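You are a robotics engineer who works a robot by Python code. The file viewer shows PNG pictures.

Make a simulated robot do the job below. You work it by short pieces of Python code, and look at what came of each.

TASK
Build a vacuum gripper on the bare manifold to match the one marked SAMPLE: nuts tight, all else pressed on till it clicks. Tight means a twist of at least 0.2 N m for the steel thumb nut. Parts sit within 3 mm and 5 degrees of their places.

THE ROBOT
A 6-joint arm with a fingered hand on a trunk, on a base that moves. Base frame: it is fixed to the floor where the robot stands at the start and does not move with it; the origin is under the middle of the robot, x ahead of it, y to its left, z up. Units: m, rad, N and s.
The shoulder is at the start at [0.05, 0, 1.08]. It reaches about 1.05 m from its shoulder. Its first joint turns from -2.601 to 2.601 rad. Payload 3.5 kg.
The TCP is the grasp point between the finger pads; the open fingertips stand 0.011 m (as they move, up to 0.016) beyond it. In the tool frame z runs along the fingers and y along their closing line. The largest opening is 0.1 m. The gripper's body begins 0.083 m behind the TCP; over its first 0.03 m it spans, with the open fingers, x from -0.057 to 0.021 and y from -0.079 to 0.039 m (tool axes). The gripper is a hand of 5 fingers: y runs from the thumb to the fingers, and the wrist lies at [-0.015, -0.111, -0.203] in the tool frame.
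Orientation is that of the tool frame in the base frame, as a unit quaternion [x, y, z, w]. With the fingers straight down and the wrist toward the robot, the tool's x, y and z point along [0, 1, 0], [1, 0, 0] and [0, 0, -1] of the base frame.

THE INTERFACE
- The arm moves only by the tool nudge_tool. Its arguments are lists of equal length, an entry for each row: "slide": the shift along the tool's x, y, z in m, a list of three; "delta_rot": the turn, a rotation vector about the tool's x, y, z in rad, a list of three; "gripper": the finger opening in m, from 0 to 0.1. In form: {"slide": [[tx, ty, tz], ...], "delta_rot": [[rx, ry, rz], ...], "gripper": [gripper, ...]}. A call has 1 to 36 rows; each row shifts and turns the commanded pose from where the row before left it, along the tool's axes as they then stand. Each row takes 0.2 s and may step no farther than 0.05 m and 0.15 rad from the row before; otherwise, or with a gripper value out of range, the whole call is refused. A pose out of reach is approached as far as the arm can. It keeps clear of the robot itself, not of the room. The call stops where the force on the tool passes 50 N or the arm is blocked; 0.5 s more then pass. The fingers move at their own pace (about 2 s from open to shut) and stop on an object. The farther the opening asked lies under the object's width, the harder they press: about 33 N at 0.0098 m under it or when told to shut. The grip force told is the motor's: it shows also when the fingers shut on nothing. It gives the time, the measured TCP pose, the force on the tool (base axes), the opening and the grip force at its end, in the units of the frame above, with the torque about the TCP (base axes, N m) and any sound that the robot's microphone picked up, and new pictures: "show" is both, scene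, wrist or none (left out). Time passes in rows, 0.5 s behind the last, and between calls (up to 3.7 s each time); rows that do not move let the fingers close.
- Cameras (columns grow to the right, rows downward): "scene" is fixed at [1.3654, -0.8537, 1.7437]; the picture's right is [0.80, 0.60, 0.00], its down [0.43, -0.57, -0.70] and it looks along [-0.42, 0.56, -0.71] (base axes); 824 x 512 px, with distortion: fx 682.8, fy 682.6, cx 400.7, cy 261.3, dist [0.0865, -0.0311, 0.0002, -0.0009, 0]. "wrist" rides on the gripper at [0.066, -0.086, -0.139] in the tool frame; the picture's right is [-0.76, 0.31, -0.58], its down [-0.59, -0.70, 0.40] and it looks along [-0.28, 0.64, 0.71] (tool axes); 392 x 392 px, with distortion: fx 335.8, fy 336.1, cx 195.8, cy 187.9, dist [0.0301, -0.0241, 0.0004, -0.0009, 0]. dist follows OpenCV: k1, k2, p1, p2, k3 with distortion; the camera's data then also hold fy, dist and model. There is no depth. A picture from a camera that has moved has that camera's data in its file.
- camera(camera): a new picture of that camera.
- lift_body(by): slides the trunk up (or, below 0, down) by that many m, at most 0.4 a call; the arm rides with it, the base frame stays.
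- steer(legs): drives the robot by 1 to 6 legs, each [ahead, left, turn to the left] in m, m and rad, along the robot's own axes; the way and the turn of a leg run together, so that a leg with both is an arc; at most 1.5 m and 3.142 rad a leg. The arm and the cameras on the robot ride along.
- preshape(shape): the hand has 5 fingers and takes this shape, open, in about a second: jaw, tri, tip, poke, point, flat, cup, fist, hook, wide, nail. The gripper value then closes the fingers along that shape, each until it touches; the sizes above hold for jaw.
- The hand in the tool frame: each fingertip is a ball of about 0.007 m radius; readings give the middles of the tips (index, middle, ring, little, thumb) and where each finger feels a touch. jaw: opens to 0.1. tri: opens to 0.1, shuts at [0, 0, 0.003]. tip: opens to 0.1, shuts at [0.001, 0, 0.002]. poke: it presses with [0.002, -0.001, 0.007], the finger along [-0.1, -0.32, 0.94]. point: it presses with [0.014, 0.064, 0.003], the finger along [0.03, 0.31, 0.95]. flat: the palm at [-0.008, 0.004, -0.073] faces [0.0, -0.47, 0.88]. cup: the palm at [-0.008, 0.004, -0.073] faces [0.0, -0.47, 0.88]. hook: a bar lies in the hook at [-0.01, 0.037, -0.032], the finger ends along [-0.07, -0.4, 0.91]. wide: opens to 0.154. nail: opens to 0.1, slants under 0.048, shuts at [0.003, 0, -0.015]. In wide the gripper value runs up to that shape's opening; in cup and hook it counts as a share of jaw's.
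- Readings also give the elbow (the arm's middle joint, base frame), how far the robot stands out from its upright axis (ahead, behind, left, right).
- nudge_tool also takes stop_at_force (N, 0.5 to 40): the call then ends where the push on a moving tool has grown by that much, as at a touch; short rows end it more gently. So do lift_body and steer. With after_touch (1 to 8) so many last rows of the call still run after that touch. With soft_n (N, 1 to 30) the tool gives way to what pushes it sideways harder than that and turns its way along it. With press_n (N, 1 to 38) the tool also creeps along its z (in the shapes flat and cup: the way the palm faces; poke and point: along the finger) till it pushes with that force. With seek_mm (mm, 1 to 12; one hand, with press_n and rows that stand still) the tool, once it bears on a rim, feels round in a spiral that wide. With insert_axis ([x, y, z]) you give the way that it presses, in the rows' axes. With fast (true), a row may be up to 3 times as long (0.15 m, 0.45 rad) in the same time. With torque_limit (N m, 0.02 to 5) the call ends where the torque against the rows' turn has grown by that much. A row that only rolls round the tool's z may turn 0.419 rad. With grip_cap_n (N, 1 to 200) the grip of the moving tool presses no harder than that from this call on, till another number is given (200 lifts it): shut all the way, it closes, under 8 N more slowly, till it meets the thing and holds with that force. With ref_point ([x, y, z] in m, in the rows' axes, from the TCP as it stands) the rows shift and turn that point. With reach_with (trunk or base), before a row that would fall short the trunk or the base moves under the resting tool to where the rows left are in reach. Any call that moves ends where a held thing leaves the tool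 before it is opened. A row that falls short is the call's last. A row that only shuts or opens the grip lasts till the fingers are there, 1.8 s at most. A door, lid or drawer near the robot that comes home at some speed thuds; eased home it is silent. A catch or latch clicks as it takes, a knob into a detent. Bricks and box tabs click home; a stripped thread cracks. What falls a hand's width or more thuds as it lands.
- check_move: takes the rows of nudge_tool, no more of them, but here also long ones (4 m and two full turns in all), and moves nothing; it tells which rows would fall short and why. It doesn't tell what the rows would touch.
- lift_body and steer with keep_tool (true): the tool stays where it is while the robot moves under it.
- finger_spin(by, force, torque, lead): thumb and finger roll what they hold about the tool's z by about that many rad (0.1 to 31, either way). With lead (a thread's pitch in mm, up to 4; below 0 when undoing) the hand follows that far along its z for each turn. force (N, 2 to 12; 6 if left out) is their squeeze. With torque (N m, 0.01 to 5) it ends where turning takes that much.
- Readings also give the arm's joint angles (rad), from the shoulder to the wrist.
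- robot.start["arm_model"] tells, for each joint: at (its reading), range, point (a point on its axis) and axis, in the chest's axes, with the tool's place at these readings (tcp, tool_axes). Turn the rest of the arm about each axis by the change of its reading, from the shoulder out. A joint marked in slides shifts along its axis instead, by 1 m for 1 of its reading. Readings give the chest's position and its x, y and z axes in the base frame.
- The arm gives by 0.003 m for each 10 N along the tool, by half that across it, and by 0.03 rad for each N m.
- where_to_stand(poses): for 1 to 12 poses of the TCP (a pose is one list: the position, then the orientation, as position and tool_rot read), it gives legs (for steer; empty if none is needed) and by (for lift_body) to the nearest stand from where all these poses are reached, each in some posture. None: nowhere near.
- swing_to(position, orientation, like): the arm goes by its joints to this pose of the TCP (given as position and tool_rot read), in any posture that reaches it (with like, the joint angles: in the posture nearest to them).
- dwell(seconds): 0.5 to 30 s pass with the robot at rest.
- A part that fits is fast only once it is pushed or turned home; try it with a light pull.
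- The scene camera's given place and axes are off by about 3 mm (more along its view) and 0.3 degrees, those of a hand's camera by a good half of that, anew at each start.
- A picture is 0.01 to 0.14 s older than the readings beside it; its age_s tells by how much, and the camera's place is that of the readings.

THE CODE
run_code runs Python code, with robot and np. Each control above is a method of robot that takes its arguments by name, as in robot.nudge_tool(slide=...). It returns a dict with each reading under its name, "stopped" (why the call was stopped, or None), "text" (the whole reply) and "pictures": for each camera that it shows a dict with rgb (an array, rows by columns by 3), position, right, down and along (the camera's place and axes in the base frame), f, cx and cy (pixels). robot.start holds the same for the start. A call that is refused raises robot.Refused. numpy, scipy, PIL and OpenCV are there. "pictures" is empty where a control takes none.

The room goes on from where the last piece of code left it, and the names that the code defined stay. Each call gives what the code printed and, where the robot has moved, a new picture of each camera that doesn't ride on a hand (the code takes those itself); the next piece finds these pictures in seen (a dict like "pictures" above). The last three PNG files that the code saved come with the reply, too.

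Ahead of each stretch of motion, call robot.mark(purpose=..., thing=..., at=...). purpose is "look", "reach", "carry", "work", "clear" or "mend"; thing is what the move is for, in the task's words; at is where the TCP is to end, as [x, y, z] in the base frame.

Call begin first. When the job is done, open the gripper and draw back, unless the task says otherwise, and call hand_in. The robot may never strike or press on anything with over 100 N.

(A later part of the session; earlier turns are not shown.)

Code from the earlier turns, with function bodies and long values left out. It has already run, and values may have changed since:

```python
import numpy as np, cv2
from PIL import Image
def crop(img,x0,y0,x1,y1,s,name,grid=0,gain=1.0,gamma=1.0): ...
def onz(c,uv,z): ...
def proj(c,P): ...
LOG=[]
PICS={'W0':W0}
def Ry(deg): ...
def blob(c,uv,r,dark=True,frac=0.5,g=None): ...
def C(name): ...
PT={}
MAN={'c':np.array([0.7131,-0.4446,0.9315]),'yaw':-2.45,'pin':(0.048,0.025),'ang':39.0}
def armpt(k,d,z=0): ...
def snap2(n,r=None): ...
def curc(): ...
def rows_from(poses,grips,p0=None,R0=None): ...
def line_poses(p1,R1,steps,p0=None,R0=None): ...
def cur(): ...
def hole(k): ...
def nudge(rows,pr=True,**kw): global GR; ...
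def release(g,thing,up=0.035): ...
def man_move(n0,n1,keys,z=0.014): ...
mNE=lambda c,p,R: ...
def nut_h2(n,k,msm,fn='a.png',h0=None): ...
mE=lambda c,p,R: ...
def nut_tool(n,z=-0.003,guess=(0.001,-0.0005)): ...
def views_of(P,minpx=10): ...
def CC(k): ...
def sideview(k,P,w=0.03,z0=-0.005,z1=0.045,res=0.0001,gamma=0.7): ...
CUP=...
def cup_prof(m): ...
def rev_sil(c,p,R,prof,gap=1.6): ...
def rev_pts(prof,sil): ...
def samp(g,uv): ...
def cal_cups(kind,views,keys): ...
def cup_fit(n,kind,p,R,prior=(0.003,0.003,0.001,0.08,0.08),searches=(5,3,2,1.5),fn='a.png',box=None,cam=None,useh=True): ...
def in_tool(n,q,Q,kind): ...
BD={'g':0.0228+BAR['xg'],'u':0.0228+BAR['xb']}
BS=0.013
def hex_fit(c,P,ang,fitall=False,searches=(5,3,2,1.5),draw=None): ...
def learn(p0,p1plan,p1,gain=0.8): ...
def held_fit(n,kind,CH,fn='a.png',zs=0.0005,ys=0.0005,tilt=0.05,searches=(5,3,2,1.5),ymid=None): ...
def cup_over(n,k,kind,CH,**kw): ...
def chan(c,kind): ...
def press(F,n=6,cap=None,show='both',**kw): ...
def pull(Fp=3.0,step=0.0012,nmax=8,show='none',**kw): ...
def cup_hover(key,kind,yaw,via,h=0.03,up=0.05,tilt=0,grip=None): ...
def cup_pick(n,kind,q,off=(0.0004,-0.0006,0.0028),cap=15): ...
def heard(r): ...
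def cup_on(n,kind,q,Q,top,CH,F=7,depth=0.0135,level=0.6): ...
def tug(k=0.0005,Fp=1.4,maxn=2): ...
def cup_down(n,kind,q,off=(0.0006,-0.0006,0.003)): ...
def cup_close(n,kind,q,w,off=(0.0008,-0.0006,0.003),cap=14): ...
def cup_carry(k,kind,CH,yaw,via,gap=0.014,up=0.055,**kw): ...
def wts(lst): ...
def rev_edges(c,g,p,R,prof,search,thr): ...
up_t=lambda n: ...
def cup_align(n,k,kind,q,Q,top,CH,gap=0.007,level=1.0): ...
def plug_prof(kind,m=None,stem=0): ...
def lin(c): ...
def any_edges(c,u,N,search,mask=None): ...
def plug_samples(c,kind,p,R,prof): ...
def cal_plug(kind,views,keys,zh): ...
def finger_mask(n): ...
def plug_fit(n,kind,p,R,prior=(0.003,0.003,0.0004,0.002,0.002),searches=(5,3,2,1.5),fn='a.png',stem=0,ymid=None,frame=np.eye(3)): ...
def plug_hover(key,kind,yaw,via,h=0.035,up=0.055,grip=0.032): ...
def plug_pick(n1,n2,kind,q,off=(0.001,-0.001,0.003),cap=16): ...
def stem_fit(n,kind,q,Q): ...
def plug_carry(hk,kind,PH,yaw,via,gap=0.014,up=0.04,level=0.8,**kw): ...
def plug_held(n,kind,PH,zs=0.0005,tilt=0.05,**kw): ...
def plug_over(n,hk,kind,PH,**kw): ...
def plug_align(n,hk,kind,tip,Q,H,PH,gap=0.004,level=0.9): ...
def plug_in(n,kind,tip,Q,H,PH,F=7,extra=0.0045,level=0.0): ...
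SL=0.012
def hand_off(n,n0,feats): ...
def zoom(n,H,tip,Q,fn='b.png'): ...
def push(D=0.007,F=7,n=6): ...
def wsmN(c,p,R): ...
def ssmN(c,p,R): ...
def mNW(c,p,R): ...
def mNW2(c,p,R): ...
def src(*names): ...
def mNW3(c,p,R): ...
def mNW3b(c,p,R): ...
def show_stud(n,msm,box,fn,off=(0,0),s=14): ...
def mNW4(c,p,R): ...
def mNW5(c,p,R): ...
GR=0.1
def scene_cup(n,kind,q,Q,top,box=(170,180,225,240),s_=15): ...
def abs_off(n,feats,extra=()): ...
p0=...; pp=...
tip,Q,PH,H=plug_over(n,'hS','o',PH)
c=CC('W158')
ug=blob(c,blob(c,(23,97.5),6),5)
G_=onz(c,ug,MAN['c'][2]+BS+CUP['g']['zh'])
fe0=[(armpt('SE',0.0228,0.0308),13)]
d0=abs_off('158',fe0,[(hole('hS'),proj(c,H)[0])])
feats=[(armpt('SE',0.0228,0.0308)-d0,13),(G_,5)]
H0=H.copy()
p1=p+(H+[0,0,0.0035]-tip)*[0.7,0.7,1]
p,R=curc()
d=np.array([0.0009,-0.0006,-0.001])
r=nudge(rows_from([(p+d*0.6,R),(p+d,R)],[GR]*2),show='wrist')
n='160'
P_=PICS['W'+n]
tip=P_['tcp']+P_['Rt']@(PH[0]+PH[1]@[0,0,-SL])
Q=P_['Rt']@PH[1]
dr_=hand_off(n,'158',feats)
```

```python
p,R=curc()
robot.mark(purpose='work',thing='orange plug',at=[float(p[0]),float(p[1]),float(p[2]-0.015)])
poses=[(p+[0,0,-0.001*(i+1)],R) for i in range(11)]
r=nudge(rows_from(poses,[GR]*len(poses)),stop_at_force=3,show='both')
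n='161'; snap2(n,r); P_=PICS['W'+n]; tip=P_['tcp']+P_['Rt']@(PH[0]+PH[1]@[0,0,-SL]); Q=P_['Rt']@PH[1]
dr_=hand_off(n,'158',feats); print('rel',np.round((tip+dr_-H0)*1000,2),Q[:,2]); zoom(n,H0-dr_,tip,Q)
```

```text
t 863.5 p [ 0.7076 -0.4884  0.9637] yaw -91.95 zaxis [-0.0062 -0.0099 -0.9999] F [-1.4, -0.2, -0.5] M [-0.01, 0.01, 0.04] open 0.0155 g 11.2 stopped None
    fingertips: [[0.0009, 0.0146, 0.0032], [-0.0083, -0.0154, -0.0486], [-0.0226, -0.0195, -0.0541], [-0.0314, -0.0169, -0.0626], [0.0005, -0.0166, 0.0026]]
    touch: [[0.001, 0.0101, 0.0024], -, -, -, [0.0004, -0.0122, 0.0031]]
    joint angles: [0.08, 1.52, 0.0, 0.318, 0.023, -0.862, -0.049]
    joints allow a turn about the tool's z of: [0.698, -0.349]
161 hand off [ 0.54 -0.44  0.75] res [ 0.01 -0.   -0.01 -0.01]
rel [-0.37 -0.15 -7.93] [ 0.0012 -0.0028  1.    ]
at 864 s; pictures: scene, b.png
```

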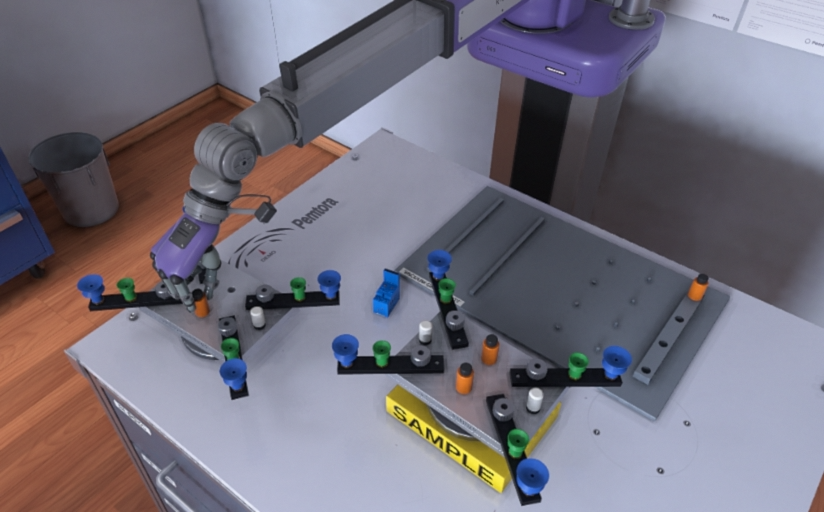

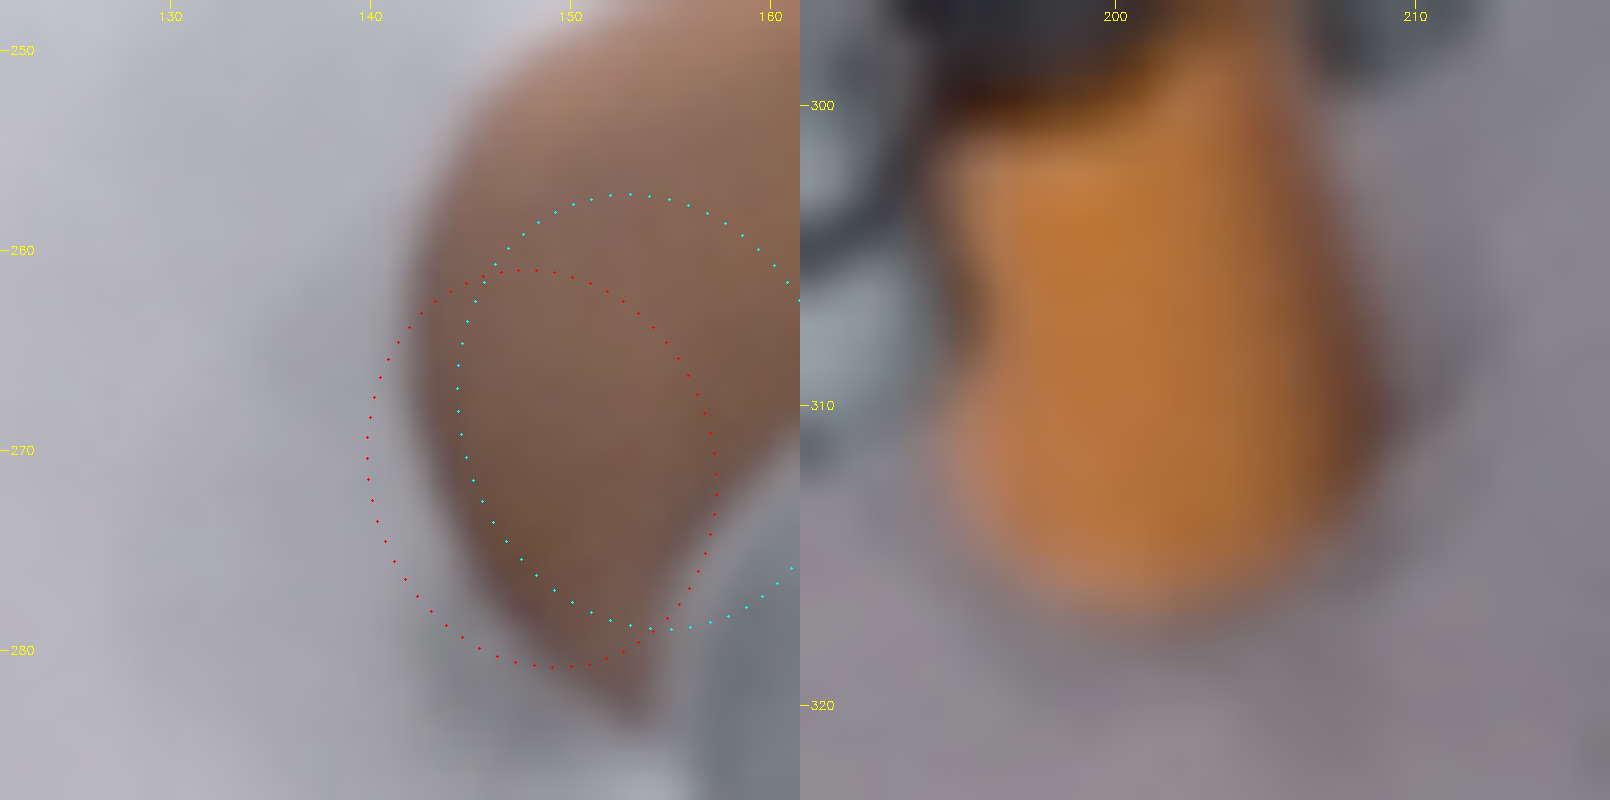

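```python
r=push(0.009,6.5,n=7); print(heard(r))
def seat(n,kind,n0):
    dr_=hand_off(n,n0,feats); P_=PICS['W'+n]; q,Q,PH2,dr=plug_fit(n,kind,P_['tcp']+P_['Rt']@PH[0],P_['Rt']@PH[1],prior=(0.003,0.0006,0.001,0.05,0.05),frame=P_['Rt']); print('shoulder-hole',np.round((q+dr_-H0)*1000,2))
n='162'; snap2(n,r); seat(n,'o','158')
if heard(r):
    r,F=tug(k=0.0007,maxn=3)
    n='163'; snap2(n); seat(n,'o','158')
```

```text
t 865.4 p [ 0.7072 -0.488   0.961 ] yaw -91.95 zaxis [-0.0062 -0.0099 -0.9999] F [-0.2, -0.2, 2.8] M [0.01, 0.0, -0.01] open 0.0157 g 10.9 stopped stopped in row 7: the force on the tool changed by as much as was asked; the commanded pose now lies on the row's line, as far along as the tool got
    fingertips: [[0.0009, 0.0146, 0.0032], [-0.0083, -0.0154, -0.0486], [-0.0226, -0.0195, -0.0541], [-0.0314, -0.0169, -0.0626], [0.0005, -0.0166, 0.0026]]
    touch: [[0.0013, 0.0104, 0.0032], -, -, -, [-0.0001, -0.0119, 0.0029]]
    joint angles: [0.08, 1.515, 0.0, 0.318, 0.023, -0.857, -0.049]
    joints allow a turn about the tool's z of: [0.698, -0.349]
    heard: snap
    stopped in row 7: the force on the tool changed by as much as was asked; the commanded pose now lies on the row's line, as far along as the tool got
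['heard: snap']
162 hand off [1.09 0.04 0.19] res [ 0.05 -0.02 -0.06  0.02]
plug shoulder [ 0.7074 -0.4872  0.9316] axis [-0.02  -0.024  1.   ] | grip point in tool [ 0.6 -0.2  2.9] axis in tool [-0.025  0.035 -0.999] bias 0.15 n 82 med 0.14
shoulder-hole [-0.27  0.05 -0.3 ]
rose 2.9 mm, force [-1.5 -0.9 -4.7] [-1.9, -0.6, -5.3] z 0.9619 [] None
163 hand off [ 0.05 -0.4  -0.22] res [ 0.09 -0.05 -0.1   0.05]
plug shoulder [ 0.7088 -0.4864  0.9329] axis [-0.013 -0.014  1.   ] | grip point in tool [ 0.8 -0.6  2.9] axis in tool [-0.019  0.025 -1.   ] bias 0.03 n 75 med 0.11
shoulder-hole [0.12 0.41 0.59]
at 866 s; pictures: scene, a.png
```

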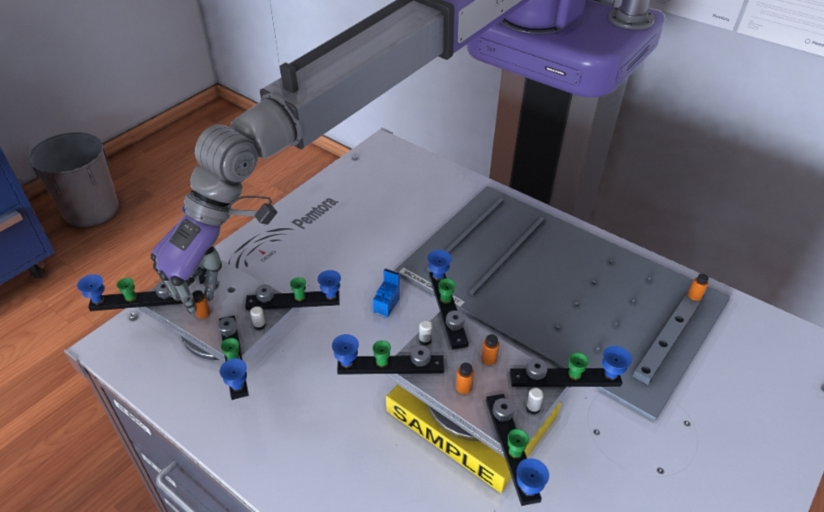

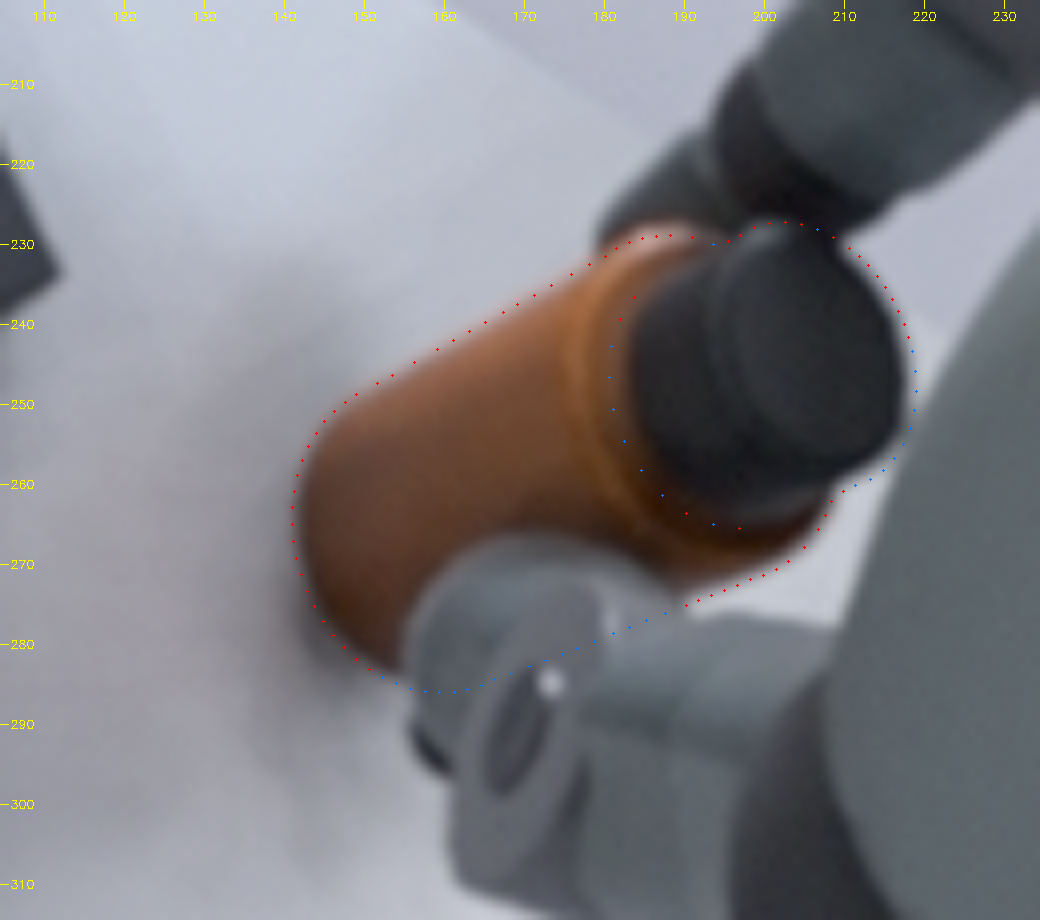

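```python
r=release(0.034,'orange plug',up=0.06); print(heard(r))
n='164'; snap2(n); dr_=hand_off(n,'158',feats)
q,Q,PH2,dr=plug_fit(n,'o',H0-dr_,np.eye(3),prior=(0.0003,0.0003,0.002,0.01,0.01)); print('shoulder-hole',np.round((q+dr_-H0)*1000,2))
```

```text
t 868.6 p [ 0.7085 -0.4881  0.9621] yaw -91.95 zaxis [-0.0062 -0.0119 -0.9999] F [-0.2, -0.2, 0.1] M [-0.02, 0.01, 0.02] open 0.0343 g 0.0 stopped None
    mean force: [-0.58, -0.7, -0.6]
    fingertips: [[0.0002, 0.0244, 0.0039], [-0.0088, -0.0116, -0.0329], [-0.0231, -0.0177, -0.0402], [-0.0336, -0.0167, -0.0486], [0.0011, -0.0243, 0.0032]]
    joint angles: [0.08, 1.517, 0.0, 0.318, 0.023, -0.857, -0.047]
    joints allow a turn about the tool's z of: [0.698, -0.349]
[]
164 hand off [ 0.01 -0.32 -0.26] res [ 0.12 -0.06 -0.13  0.06]
plug shoulder [ 0.7089 -0.4865  0.9331] axis [-0.009 -0.008  1.   ] | grip point in tool [ 0.7 -0.5  3. ] axis in tool [-0.015  0.02  -1.   ] bias 0.00 n 80 med 0.13
shoulder-hole [0.13 0.39 0.73]
at 869 s; pictures: scene, a.png
```

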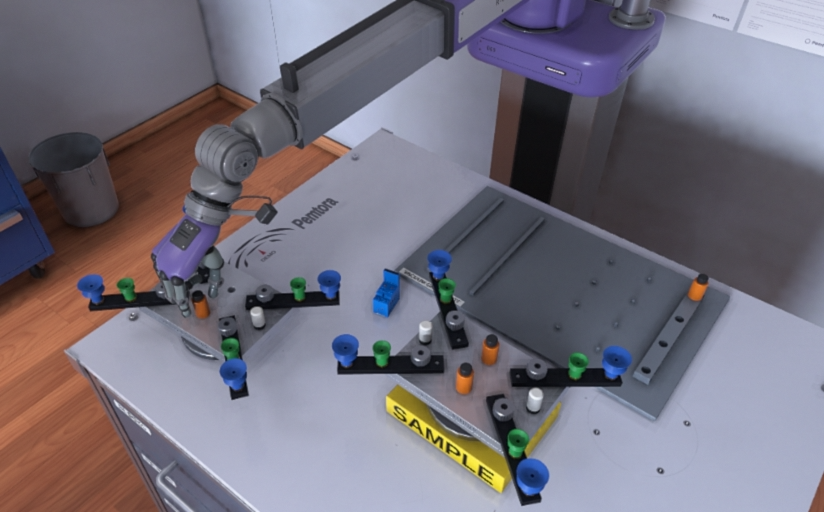

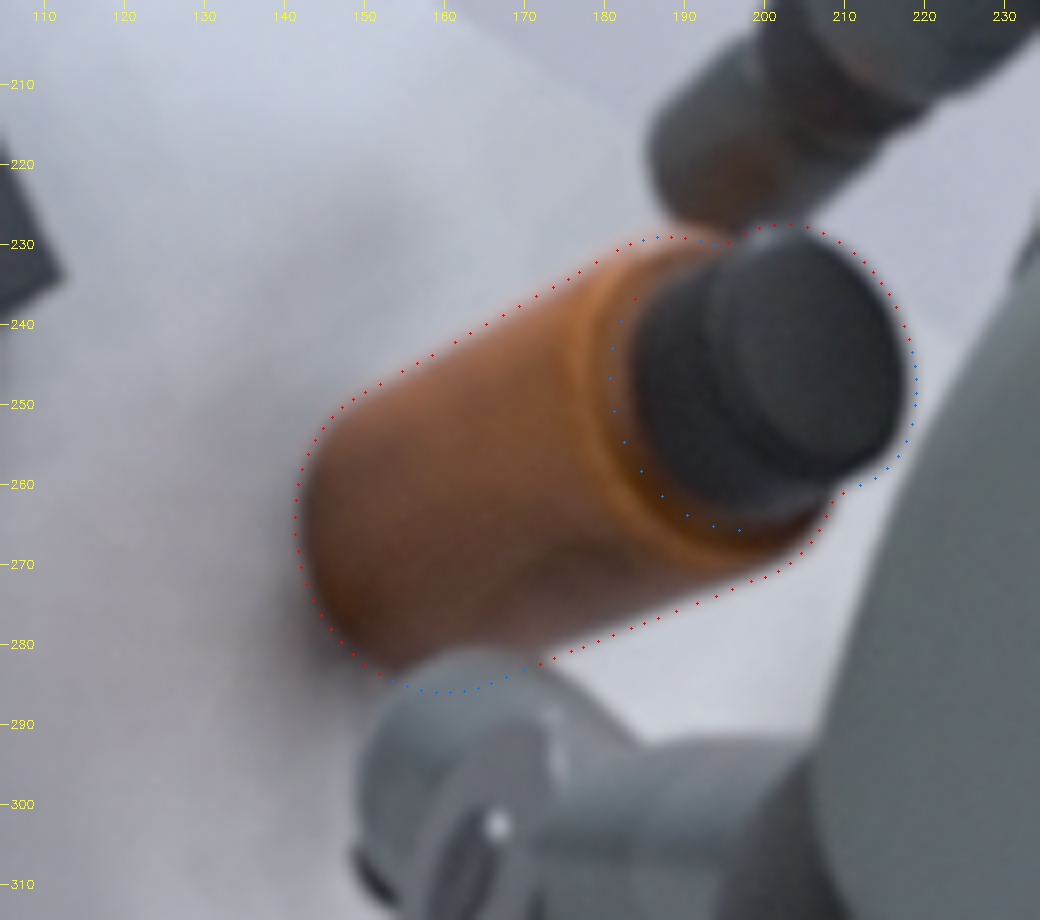

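```python
for n in('162','163','164'):
    dr_=hand_off(n,'158',feats)
    q,Q,PH2,dr=plug_fit(n,'o',H0-dr_,np.eye(3),prior=(0.00002,0.00002,0.002,0.0005,0.0005),fn=None); print(n,'shoulder-hole',np.round((q+dr_-H0)*1000,2),'true tcp',np.round(PICS['W'+n]['tcp']+dr_,4))
for e in LOG:
    if 443<e['clock']<465 or e['clock']>864:
        print(e['clock'],e['position'],'F',e['ft_force'],e.get('mean force'),'o',e['opening'],heard(e),(e['stopped'] or '')[:40])
c=C('S162'); a=crop(PICS['S162']['rgb'],185,285,220,325,20,'x.jpg',10); b=crop(PICS['S164']['rgb'],185,285,220,325,20,'x.jpg',10); Image.fromarray(np.hstack([a,b])).save('b.png')
```

```text
162 hand off [1.09 0.04 0.19] res [ 0.05 -0.02 -0.06  0.02]
plug shoulder [ 0.7077 -0.4873  0.9326] axis [ 0. -0.  1.] | grip point in tool [ 1.3 -0.8  2. ] axis in tool [-0.006  0.01  -1.   ] bias 0.12 n 70 med 0.35
162 shoulder-hole [-0.01  0.01  0.66] true tcp [ 0.7074 -0.488   0.9608]
163 hand off [ 0.05 -0.4  -0.22] res [ 0.09 -0.05 -0.1   0.05]
plug shoulder [ 0.7087 -0.4868  0.9329] axis [-0. -0.  1.] | grip point in tool [ 1.  -0.5  2.9] axis in tool [-0.006  0.011 -1.   ] bias 0.12 n 69 med 0.29
163 shoulder-hole [-0.01  0.01  0.57] true tcp [ 0.7077 -0.4877  0.9616]
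164 hand off [ 0.01 -0.32 -0.26] res [ 0.12 -0.06 -0.13  0.06]
plug shoulder [ 0.7087 -0.4869  0.933 ] axis [-0. -0.  1.] | grip point in tool [ 0.8 -0.4  3.1] axis in tool [-0.006  0.012 -1.   ] bias 0.11 n 77 med 0.29
164 shoulder-hole [-0.01  0.01  0.58] true tcp [ 0.708  -0.4876  0.9618]
447.1 [0.591, -0.513, 0.9914] F [-0.5, -0.7, -0.4] None o 0.0202 [] 
450.5 [0.5911, -0.516, 0.9707] F [1.3, -0.6, 2.5] None o 0.0151 [] 
452.0 [0.5929, -0.5157, 0.9694] F [2.3, 2.6, 12.4] [1.62, 1.03, 7.41] o 0.0155 ['heard: snap'] 
453.9 [0.5917, -0.5154, 0.9747] F [1.2, 1.1, -1.1] None o 0.0143 ['heard: pop'] 
456.0 [0.5916, -0.5154, 0.9707] F [2.3, 0.4, 2.4] None o 0.014 ['heard: snap'] 
457.6 [0.5916, -0.5151, 0.9684] F [4.9, 0.7, 11.1] [3.32, 1.48, 7.77] o 0.0146 [] 
458.7 [0.5933, -0.5152, 0.969] F [2.4, 2.5, 4.8] [2.55, 2.94, 4.0] o 0.0145 [] 
459.8 [0.5938, -0.5151, 0.9695] F [0.9, 1.9, -2.0] [0.55, 1.99, -1.31] o 0.0138 [] 
865.4 [0.7072, -0.488, 0.961] F [-0.2, -0.2, 2.8] None o 0.0157 ['heard: snap'] stopped in row 7: the force on the tool 
866.4 [0.7082, -0.4882, 0.9619] F [-1.9, -0.6, -5.3] [-1.37, -1.07, -4.45] o 0.0151 [] 
868.6 [0.7085, -0.4881, 0.9621] F [-0.2, -0.2, 0.1] [-0.58, -0.7, -0.6] o 0.0343 []
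at 869 s; pictures: b.png
```

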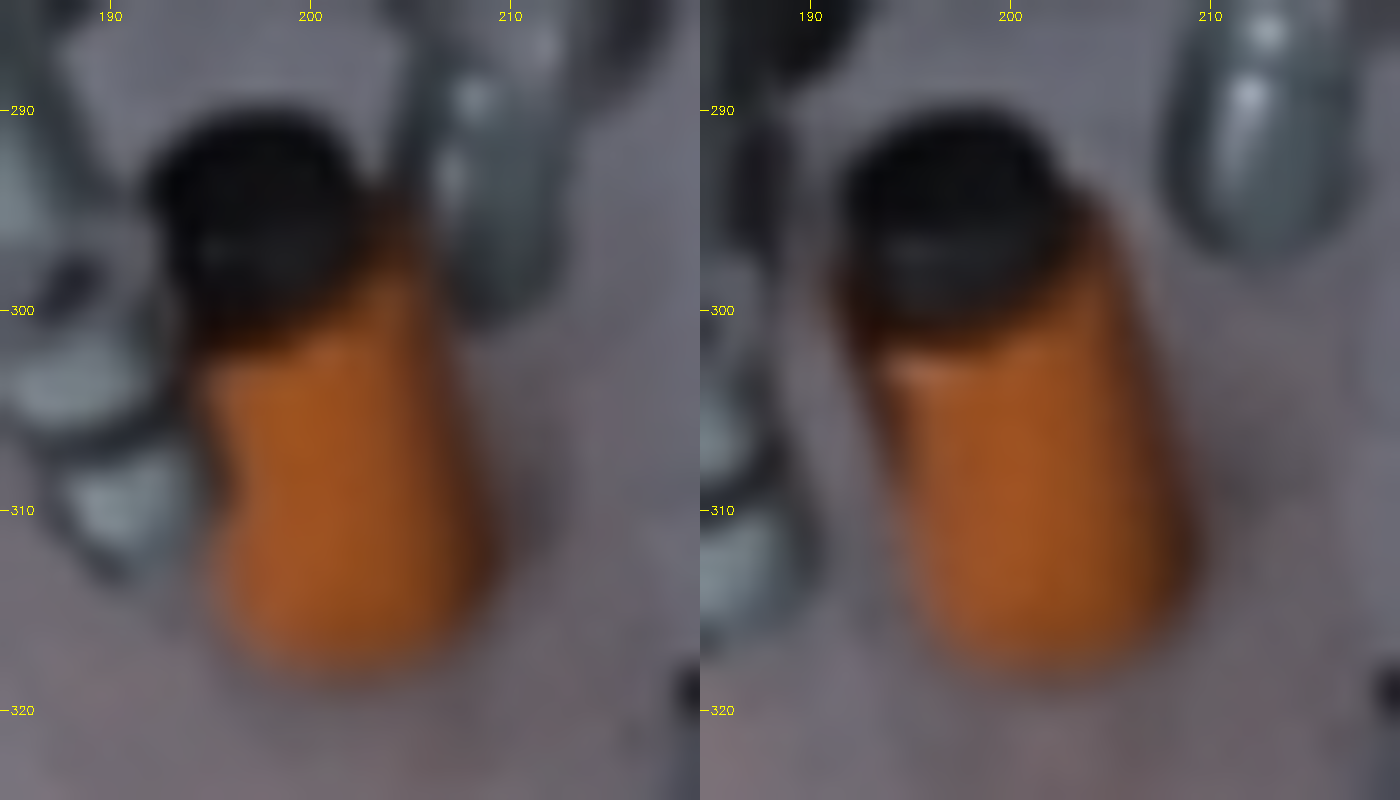

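```python
r,p0,pp=plug_hover('o1','o',-40,[(np.array([0.78,-0.38,1.06]),Ry(-86)),(np.array([1.0,-0.17,1.085]),Ry(-64)),(np.array([1.25,0.01,1.05]),None)],h=0.035,up=0.06,grip=0.035)
n='165'; snap2(n,r); learn(p0,pp,cur()[0],gain=0.5)
q,Q,PH,dr=plug_fit(n,'o',PT['o1'],np.eye(3))
```

```text
t 874.5 p [1.2919 0.0421 0.9599] yaw -40.46 zaxis [ 0.0054  0.0025 -1.    ] F [-0.2, 0.0, 0.2] M [-0.01, 0.02, -0.02] open 0.0348 g 0.1 stopped None
    fingertips: [[0.0002, 0.0244, 0.0039], [-0.0088, -0.0116, -0.0329], [-0.0231, -0.0177, -0.0402], [-0.0336, -0.0167, -0.0486], [-0.0002, -0.0261, 0.0029]]
    joint angles: [-0.935, 1.487, 0.0, 0.065, -0.058, -0.838, 0.106]
    joints allow a turn about the tool's z of: [2.269, -2.443]
tilt estimate mended by [ 0.0012 -0.0013 -0.0012]
plug shoulder [1.2917 0.0449 0.8924] axis [0.001 0.    1.   ] | grip point in tool [ 2.5 -2.  41. ] axis in tool [ 0.006  0.004 -1.   ] bias -0.08 n 85 med 0.17
at 875 s; pictures: scene, a.png
```

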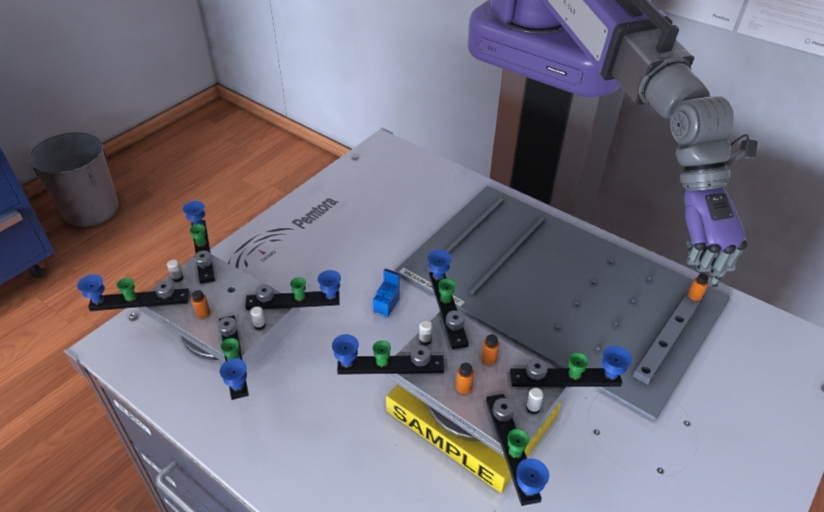

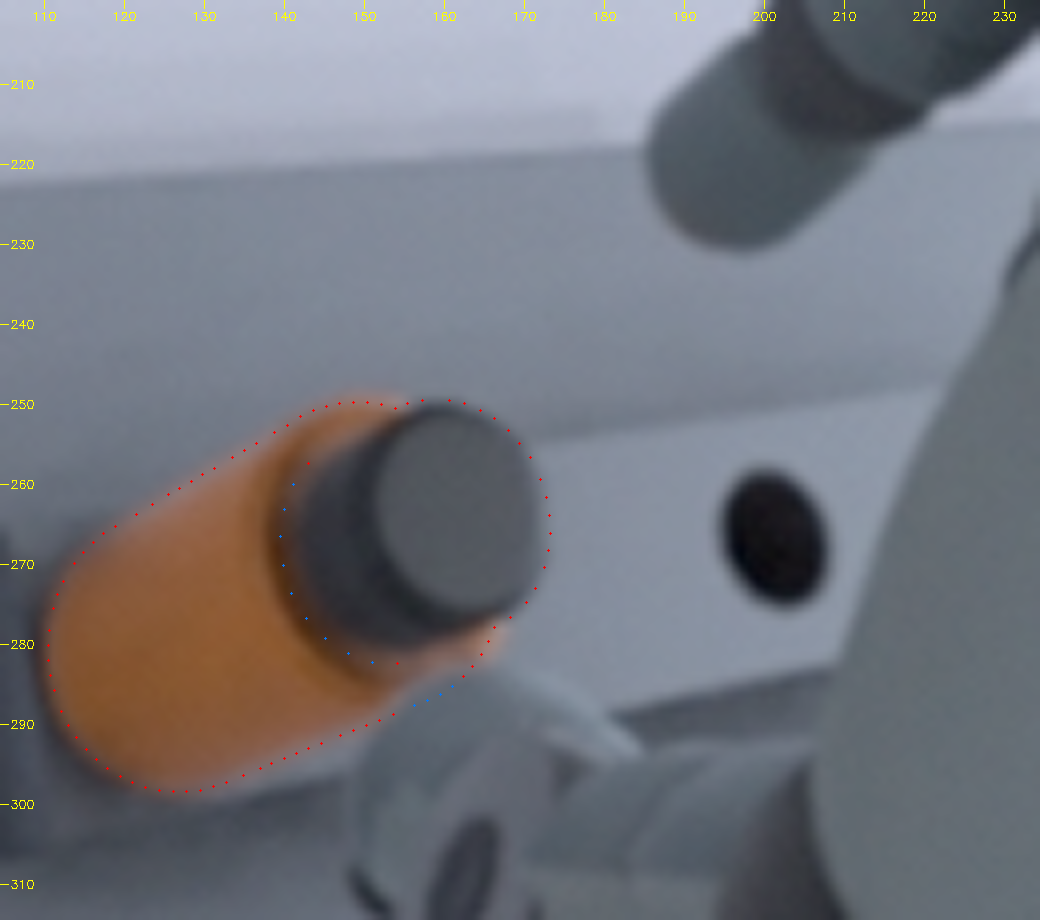

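```python
q,Q,PH=plug_pick('166','167','o',q,off=(0.0008,-0.0005,0.003),cap=11)
```

```text
t 875.8 p [1.2934 0.045  0.9211] yaw -40.46 zaxis [ 0.0054  0.0025 -1.    ] F [-0.2, -0.1, 0.0] M [0.02, -0.03, 0.03] open 0.0348 g 0.1 stopped None
    fingertips: [[0.0002, 0.0244, 0.0039], [-0.0088, -0.0116, -0.0329], [-0.0231, -0.0177, -0.0402], [-0.0336, -0.0167, -0.0486], [-0.0002, -0.0261, 0.0029]]
    joint angles: [-0.941, 1.417, 0.0, 0.07, -0.066, -0.768, 0.119]
    joints allow a turn about the tool's z of: [2.443, -2.618]
plug shoulder [1.2922 0.0463 0.8925] axis [ 0.    -0.001  1.   ] | grip point in tool [-0.  -0.8  2.5] axis in tool [ 0.006  0.004 -1.   ] bias -0.00 n 81 med 0.20
t 878.2 p [1.2926 0.0438 0.9218] yaw -40.46 zaxis [ 0.0054  0.0025 -1.    ] F [0.4, -0.2, 0.3] M [0.01, 0.0, -0.02] open 0.0162 g 10.9 stopped None
    mean force: [0.16, -0.02, 0.23]
    fingertips: [[0.0006, 0.0157, 0.0032], [-0.0081, -0.0167, -0.0461], [-0.0238, -0.0202, -0.0528], [-0.032, -0.0173, -0.0629], [0.0005, -0.0158, 0.0023]]
    touch: [[-0.0004, 0.011, 0.0037], -, -, -, [0.0005, -0.0106, 0.0034]]
    joint angles: [-0.941, 1.417, 0.0, 0.07, -0.066, -0.768, 0.119]
    joints allow a turn about the tool's z of: [2.443, -2.618]
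plug shoulder [1.2927 0.0446 0.893 ] axis [ 0.024 -0.024  0.999] | grip point in tool [0.1 0.4 2.5] axis in tool [ 0.003  0.037 -0.999] bias -0.03 n 64 med 0.16
at 878 s; pictures: scene, b.png, a.png
```

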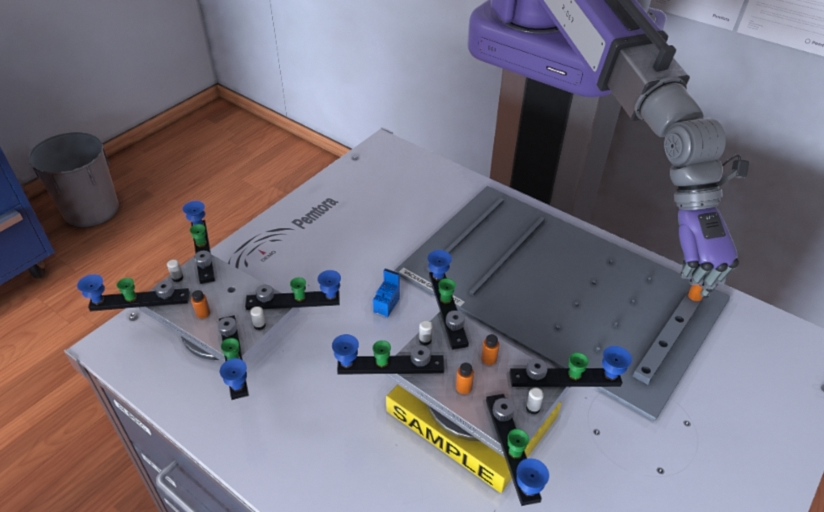

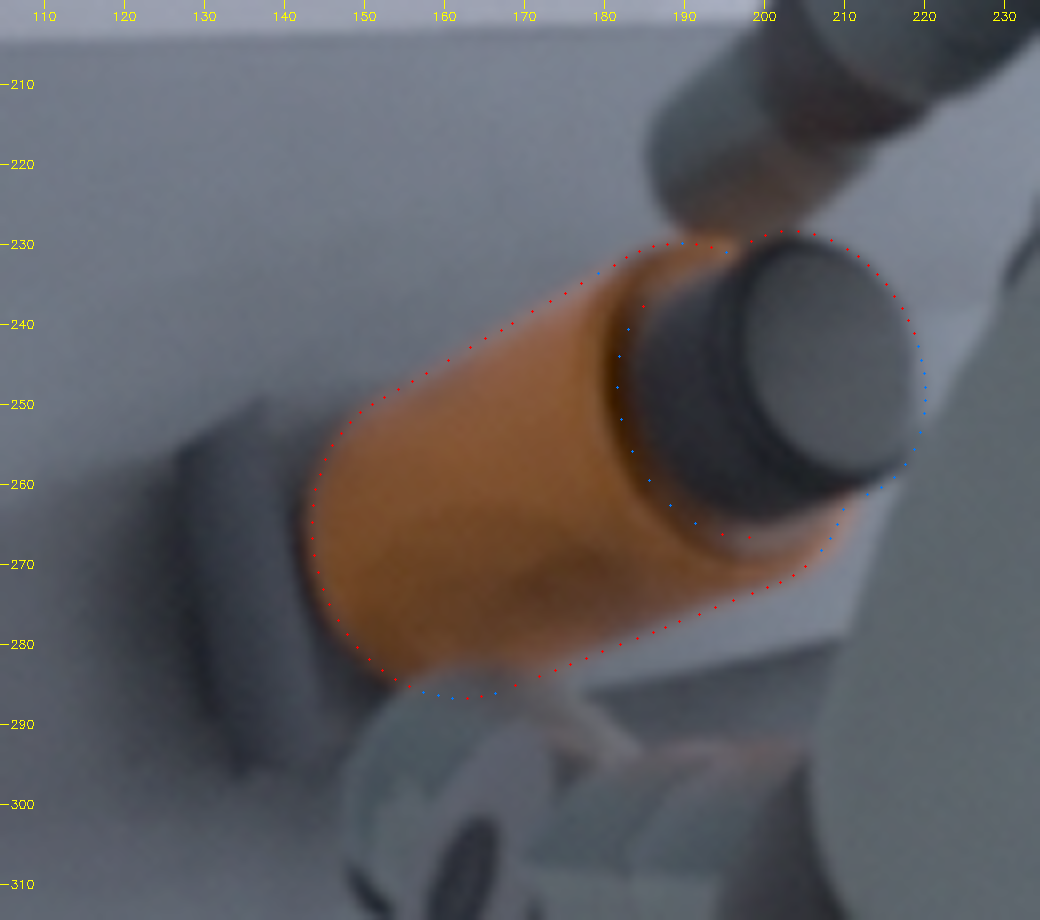

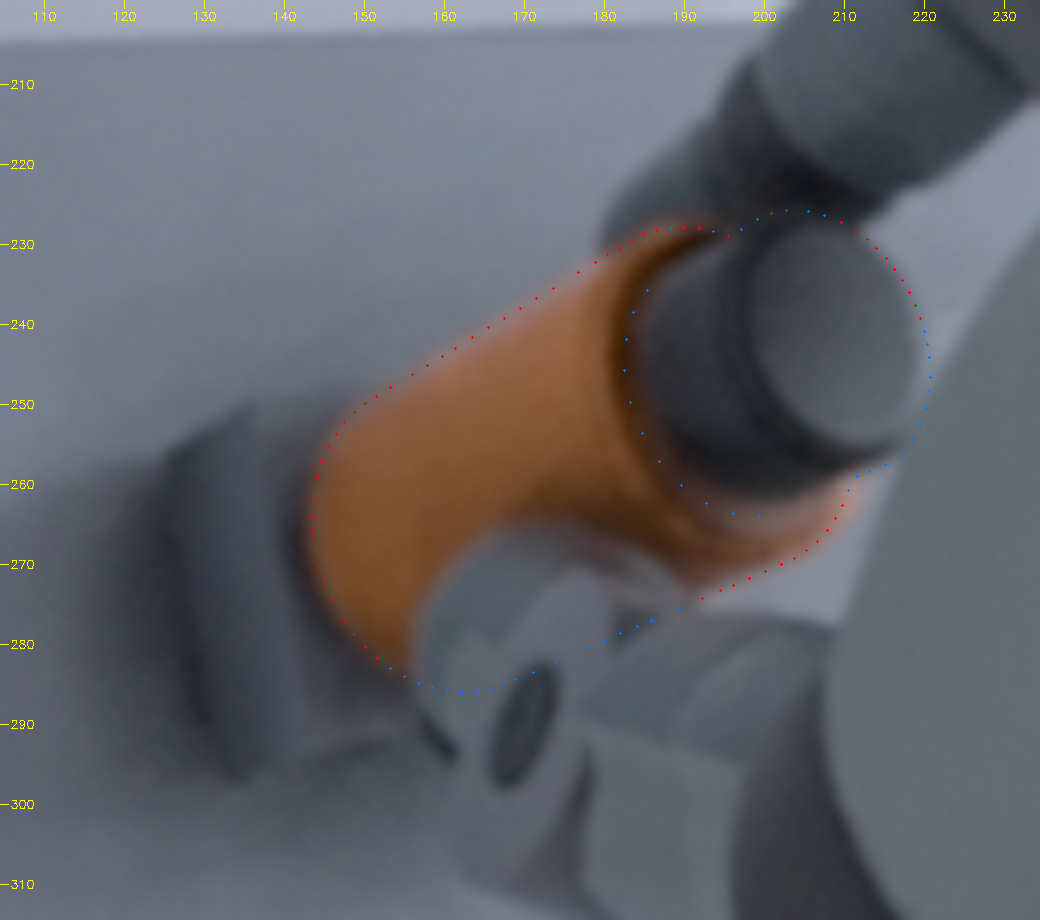

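```python
r,p0,pp=plug_carry('hN','o',PH,-92,[(np.array([1.23,-0.01,1.05]),Ry(-46)),(np.array([0.99,-0.18,1.105]),Ry(-68)),(np.array([0.76,-0.37,1.075]),None)],up=0.055,gap=0.016)
n='168'; snap2(n,r); learn(p0,pp,cur()[0],gain=0.5)
tip,Q,PH,H=plug_over(n,'hN','o',PH)
Image.fromarray(PICS['W'+n]['rgb']).resize((980,980),Image.BICUBIC).save('b.png')
```

```text
t 884.3 p [ 0.7025 -0.4267  0.9875] yaw -91.60 zaxis [-0.0024 -0.028  -0.9996] F [0.8, -0.6, -0.7] M [0.02, -0.02, -0.01] open 0.0162 g 10.7 stopped None
    fingertips: [[0.0006, 0.0157, 0.0032], [-0.0079, -0.0144, -0.0486], [-0.0225, -0.0189, -0.0549], [-0.0324, -0.0172, -0.063], [0.0005, -0.0158, 0.0023]]
    touch: [[-0.0005, 0.0112, 0.0025], -, -, -, [0.0003, -0.0097, 0.003]]
    joint angles: [0.094, 1.543, 0.0, 0.253, 0.047, -0.867, -0.075]
    joints allow a turn about the tool's z of: [1.396, -1.047]
tilt estimate mended by [ 0.0005 -0.0008 -0.0013]
plug shoulder [ 0.7018 -0.4273  0.9589] axis [-0.001 -0.01   1.   ] | grip point in tool [0.1 0.6 2.4] axis in tool [-0.002  0.039 -0.999] bias -0.01 n 80 med 0.13
hole off [-0.28 -0.41 -0.09] n 27 | tip - hole [-2.84  0.44 14.78]
at 884 s; pictures: scene, a.png, b.png
```

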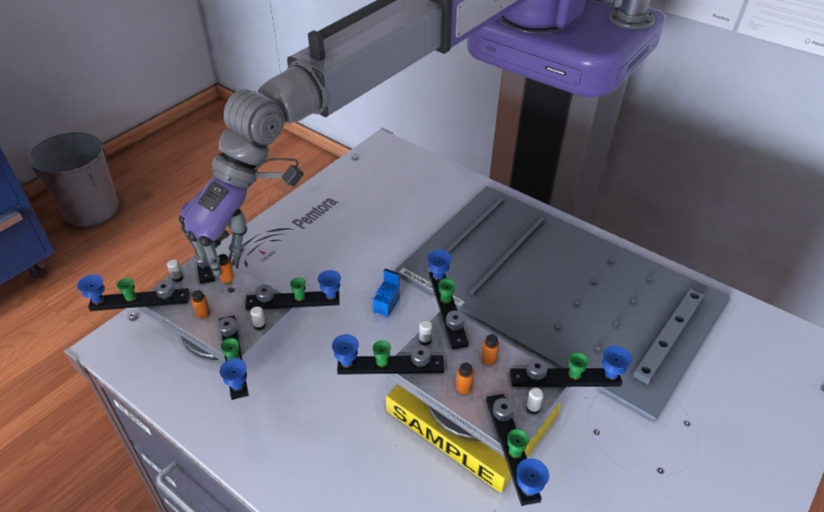

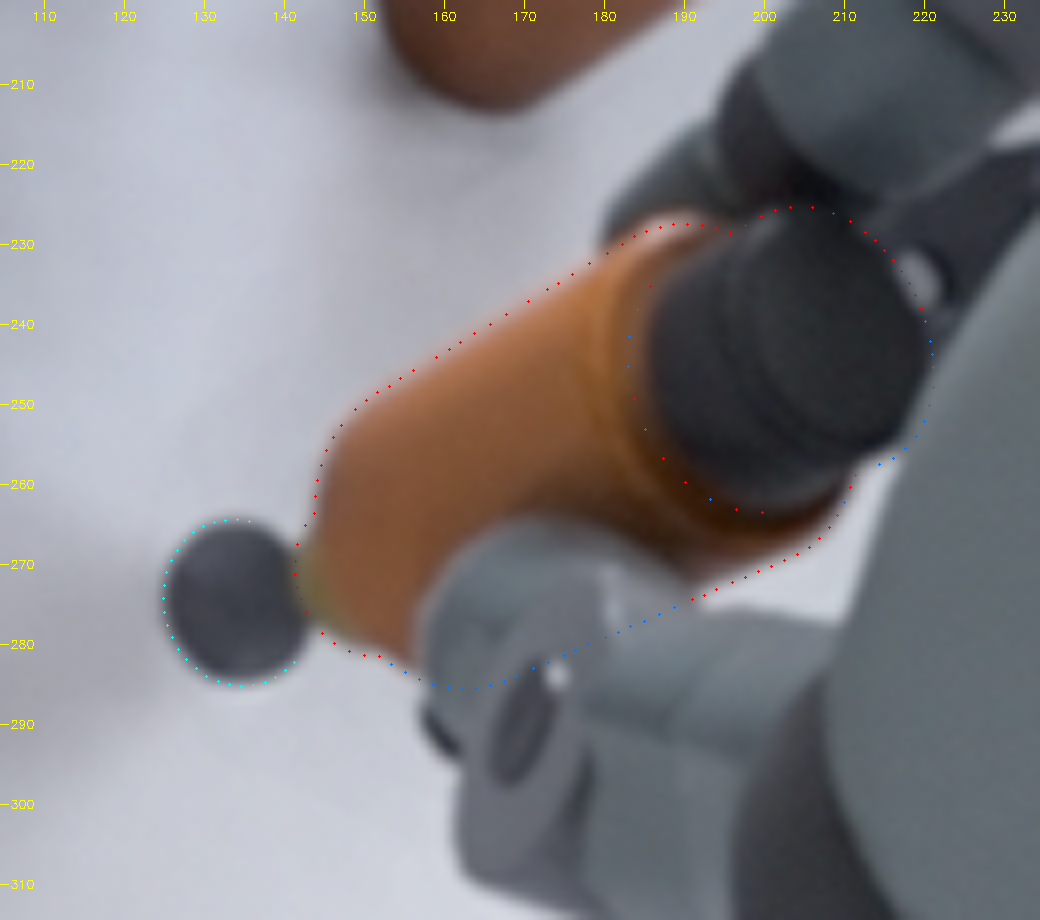

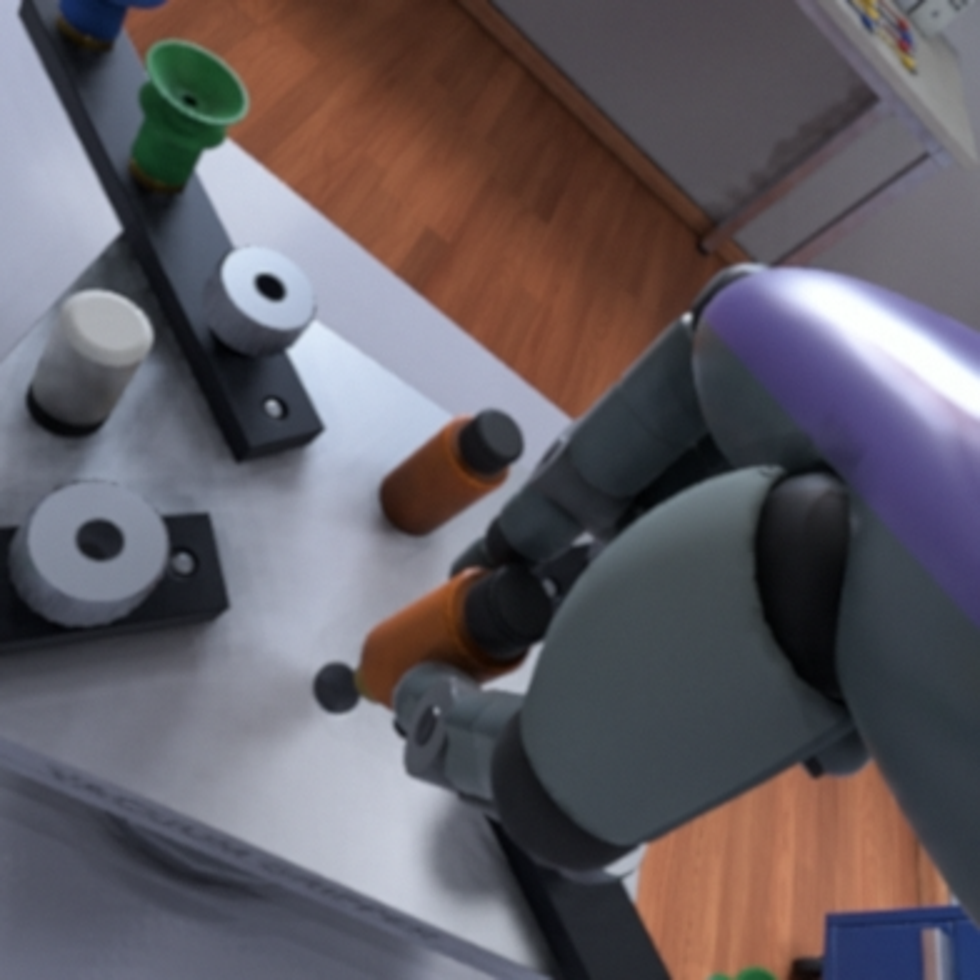

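```python
c=CC('W168')
fe0=[(armpt('SE',0.0228,0.0308),11),(armpt('NE',0.0228,0.0308),14)]
d0=abs_off('168',fe0,[(hole('hN'),proj(c,H)[0])]); print('tip-hole',np.round((tip+d0-hole('hN'))*1000,2))
feats=[(P-d0,r_) for P,r_ in fe0]
H0=hole('hN')-d0; tip0=tip.copy()
p,R=curc(); p1=p+(H0+[0,0,0.0035]-tip)*[0.9,0.7,1]
r=nudge(rows_from(line_poses(p1,R,[1,1.5,1.3,1,0.5]),[GR]*5),show='wrist'); n='169'; snap2(n,r)
P_=PICS['W'+n]; tip=P_['tcp']+P_['Rt']@(PH[0]+PH[1]@[0,0,-SL]); Q=P_['Rt']@PH[1]
dr_=hand_off(n,'168',feats); print('rel',np.round((tip+dr_-H0)*1000,2),Q[:,2]); zoom(n,H0-dr_,tip,Q)
```

```text
168 hand off [0.39 0.45 0.1 ] res [-0.17 -0.02  0.04 -0.03  0.1   0.06]
tip-hole [-2.73  0.49 14.87]
t 885.6 p [ 0.7054 -0.427   0.9756] yaw -91.60 zaxis [-0.0024 -0.028  -0.9996] F [0.0, -0.6, -0.8] M [0.03, 0.02, 0.0] open 0.0161 g 11.1 stopped None
    fingertips: [[0.0006, 0.0157, 0.0032], [-0.0079, -0.0144, -0.0486], [-0.0225, -0.0189, -0.0549], [-0.0324, -0.0172, -0.063], [0.001, -0.0161, 0.0011]]
    touch: [[0.0, 0.0108, 0.003], -, -, -, [0.0013, -0.0098, 0.0028]]
    joint angles: [0.091, 1.527, 0.0, 0.253, 0.044, -0.853, -0.072]
    joints allow a turn about the tool's z of: [1.396, -1.047]
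169 hand off [-0.82 -0.03  0.07] res [ 0.23  0.09 -0.11 -0.06]
rel [0.54 0.25 3.83] [-0.0017 -0.0106  0.9999]
at 886 s; pictures: scene, b.png
```

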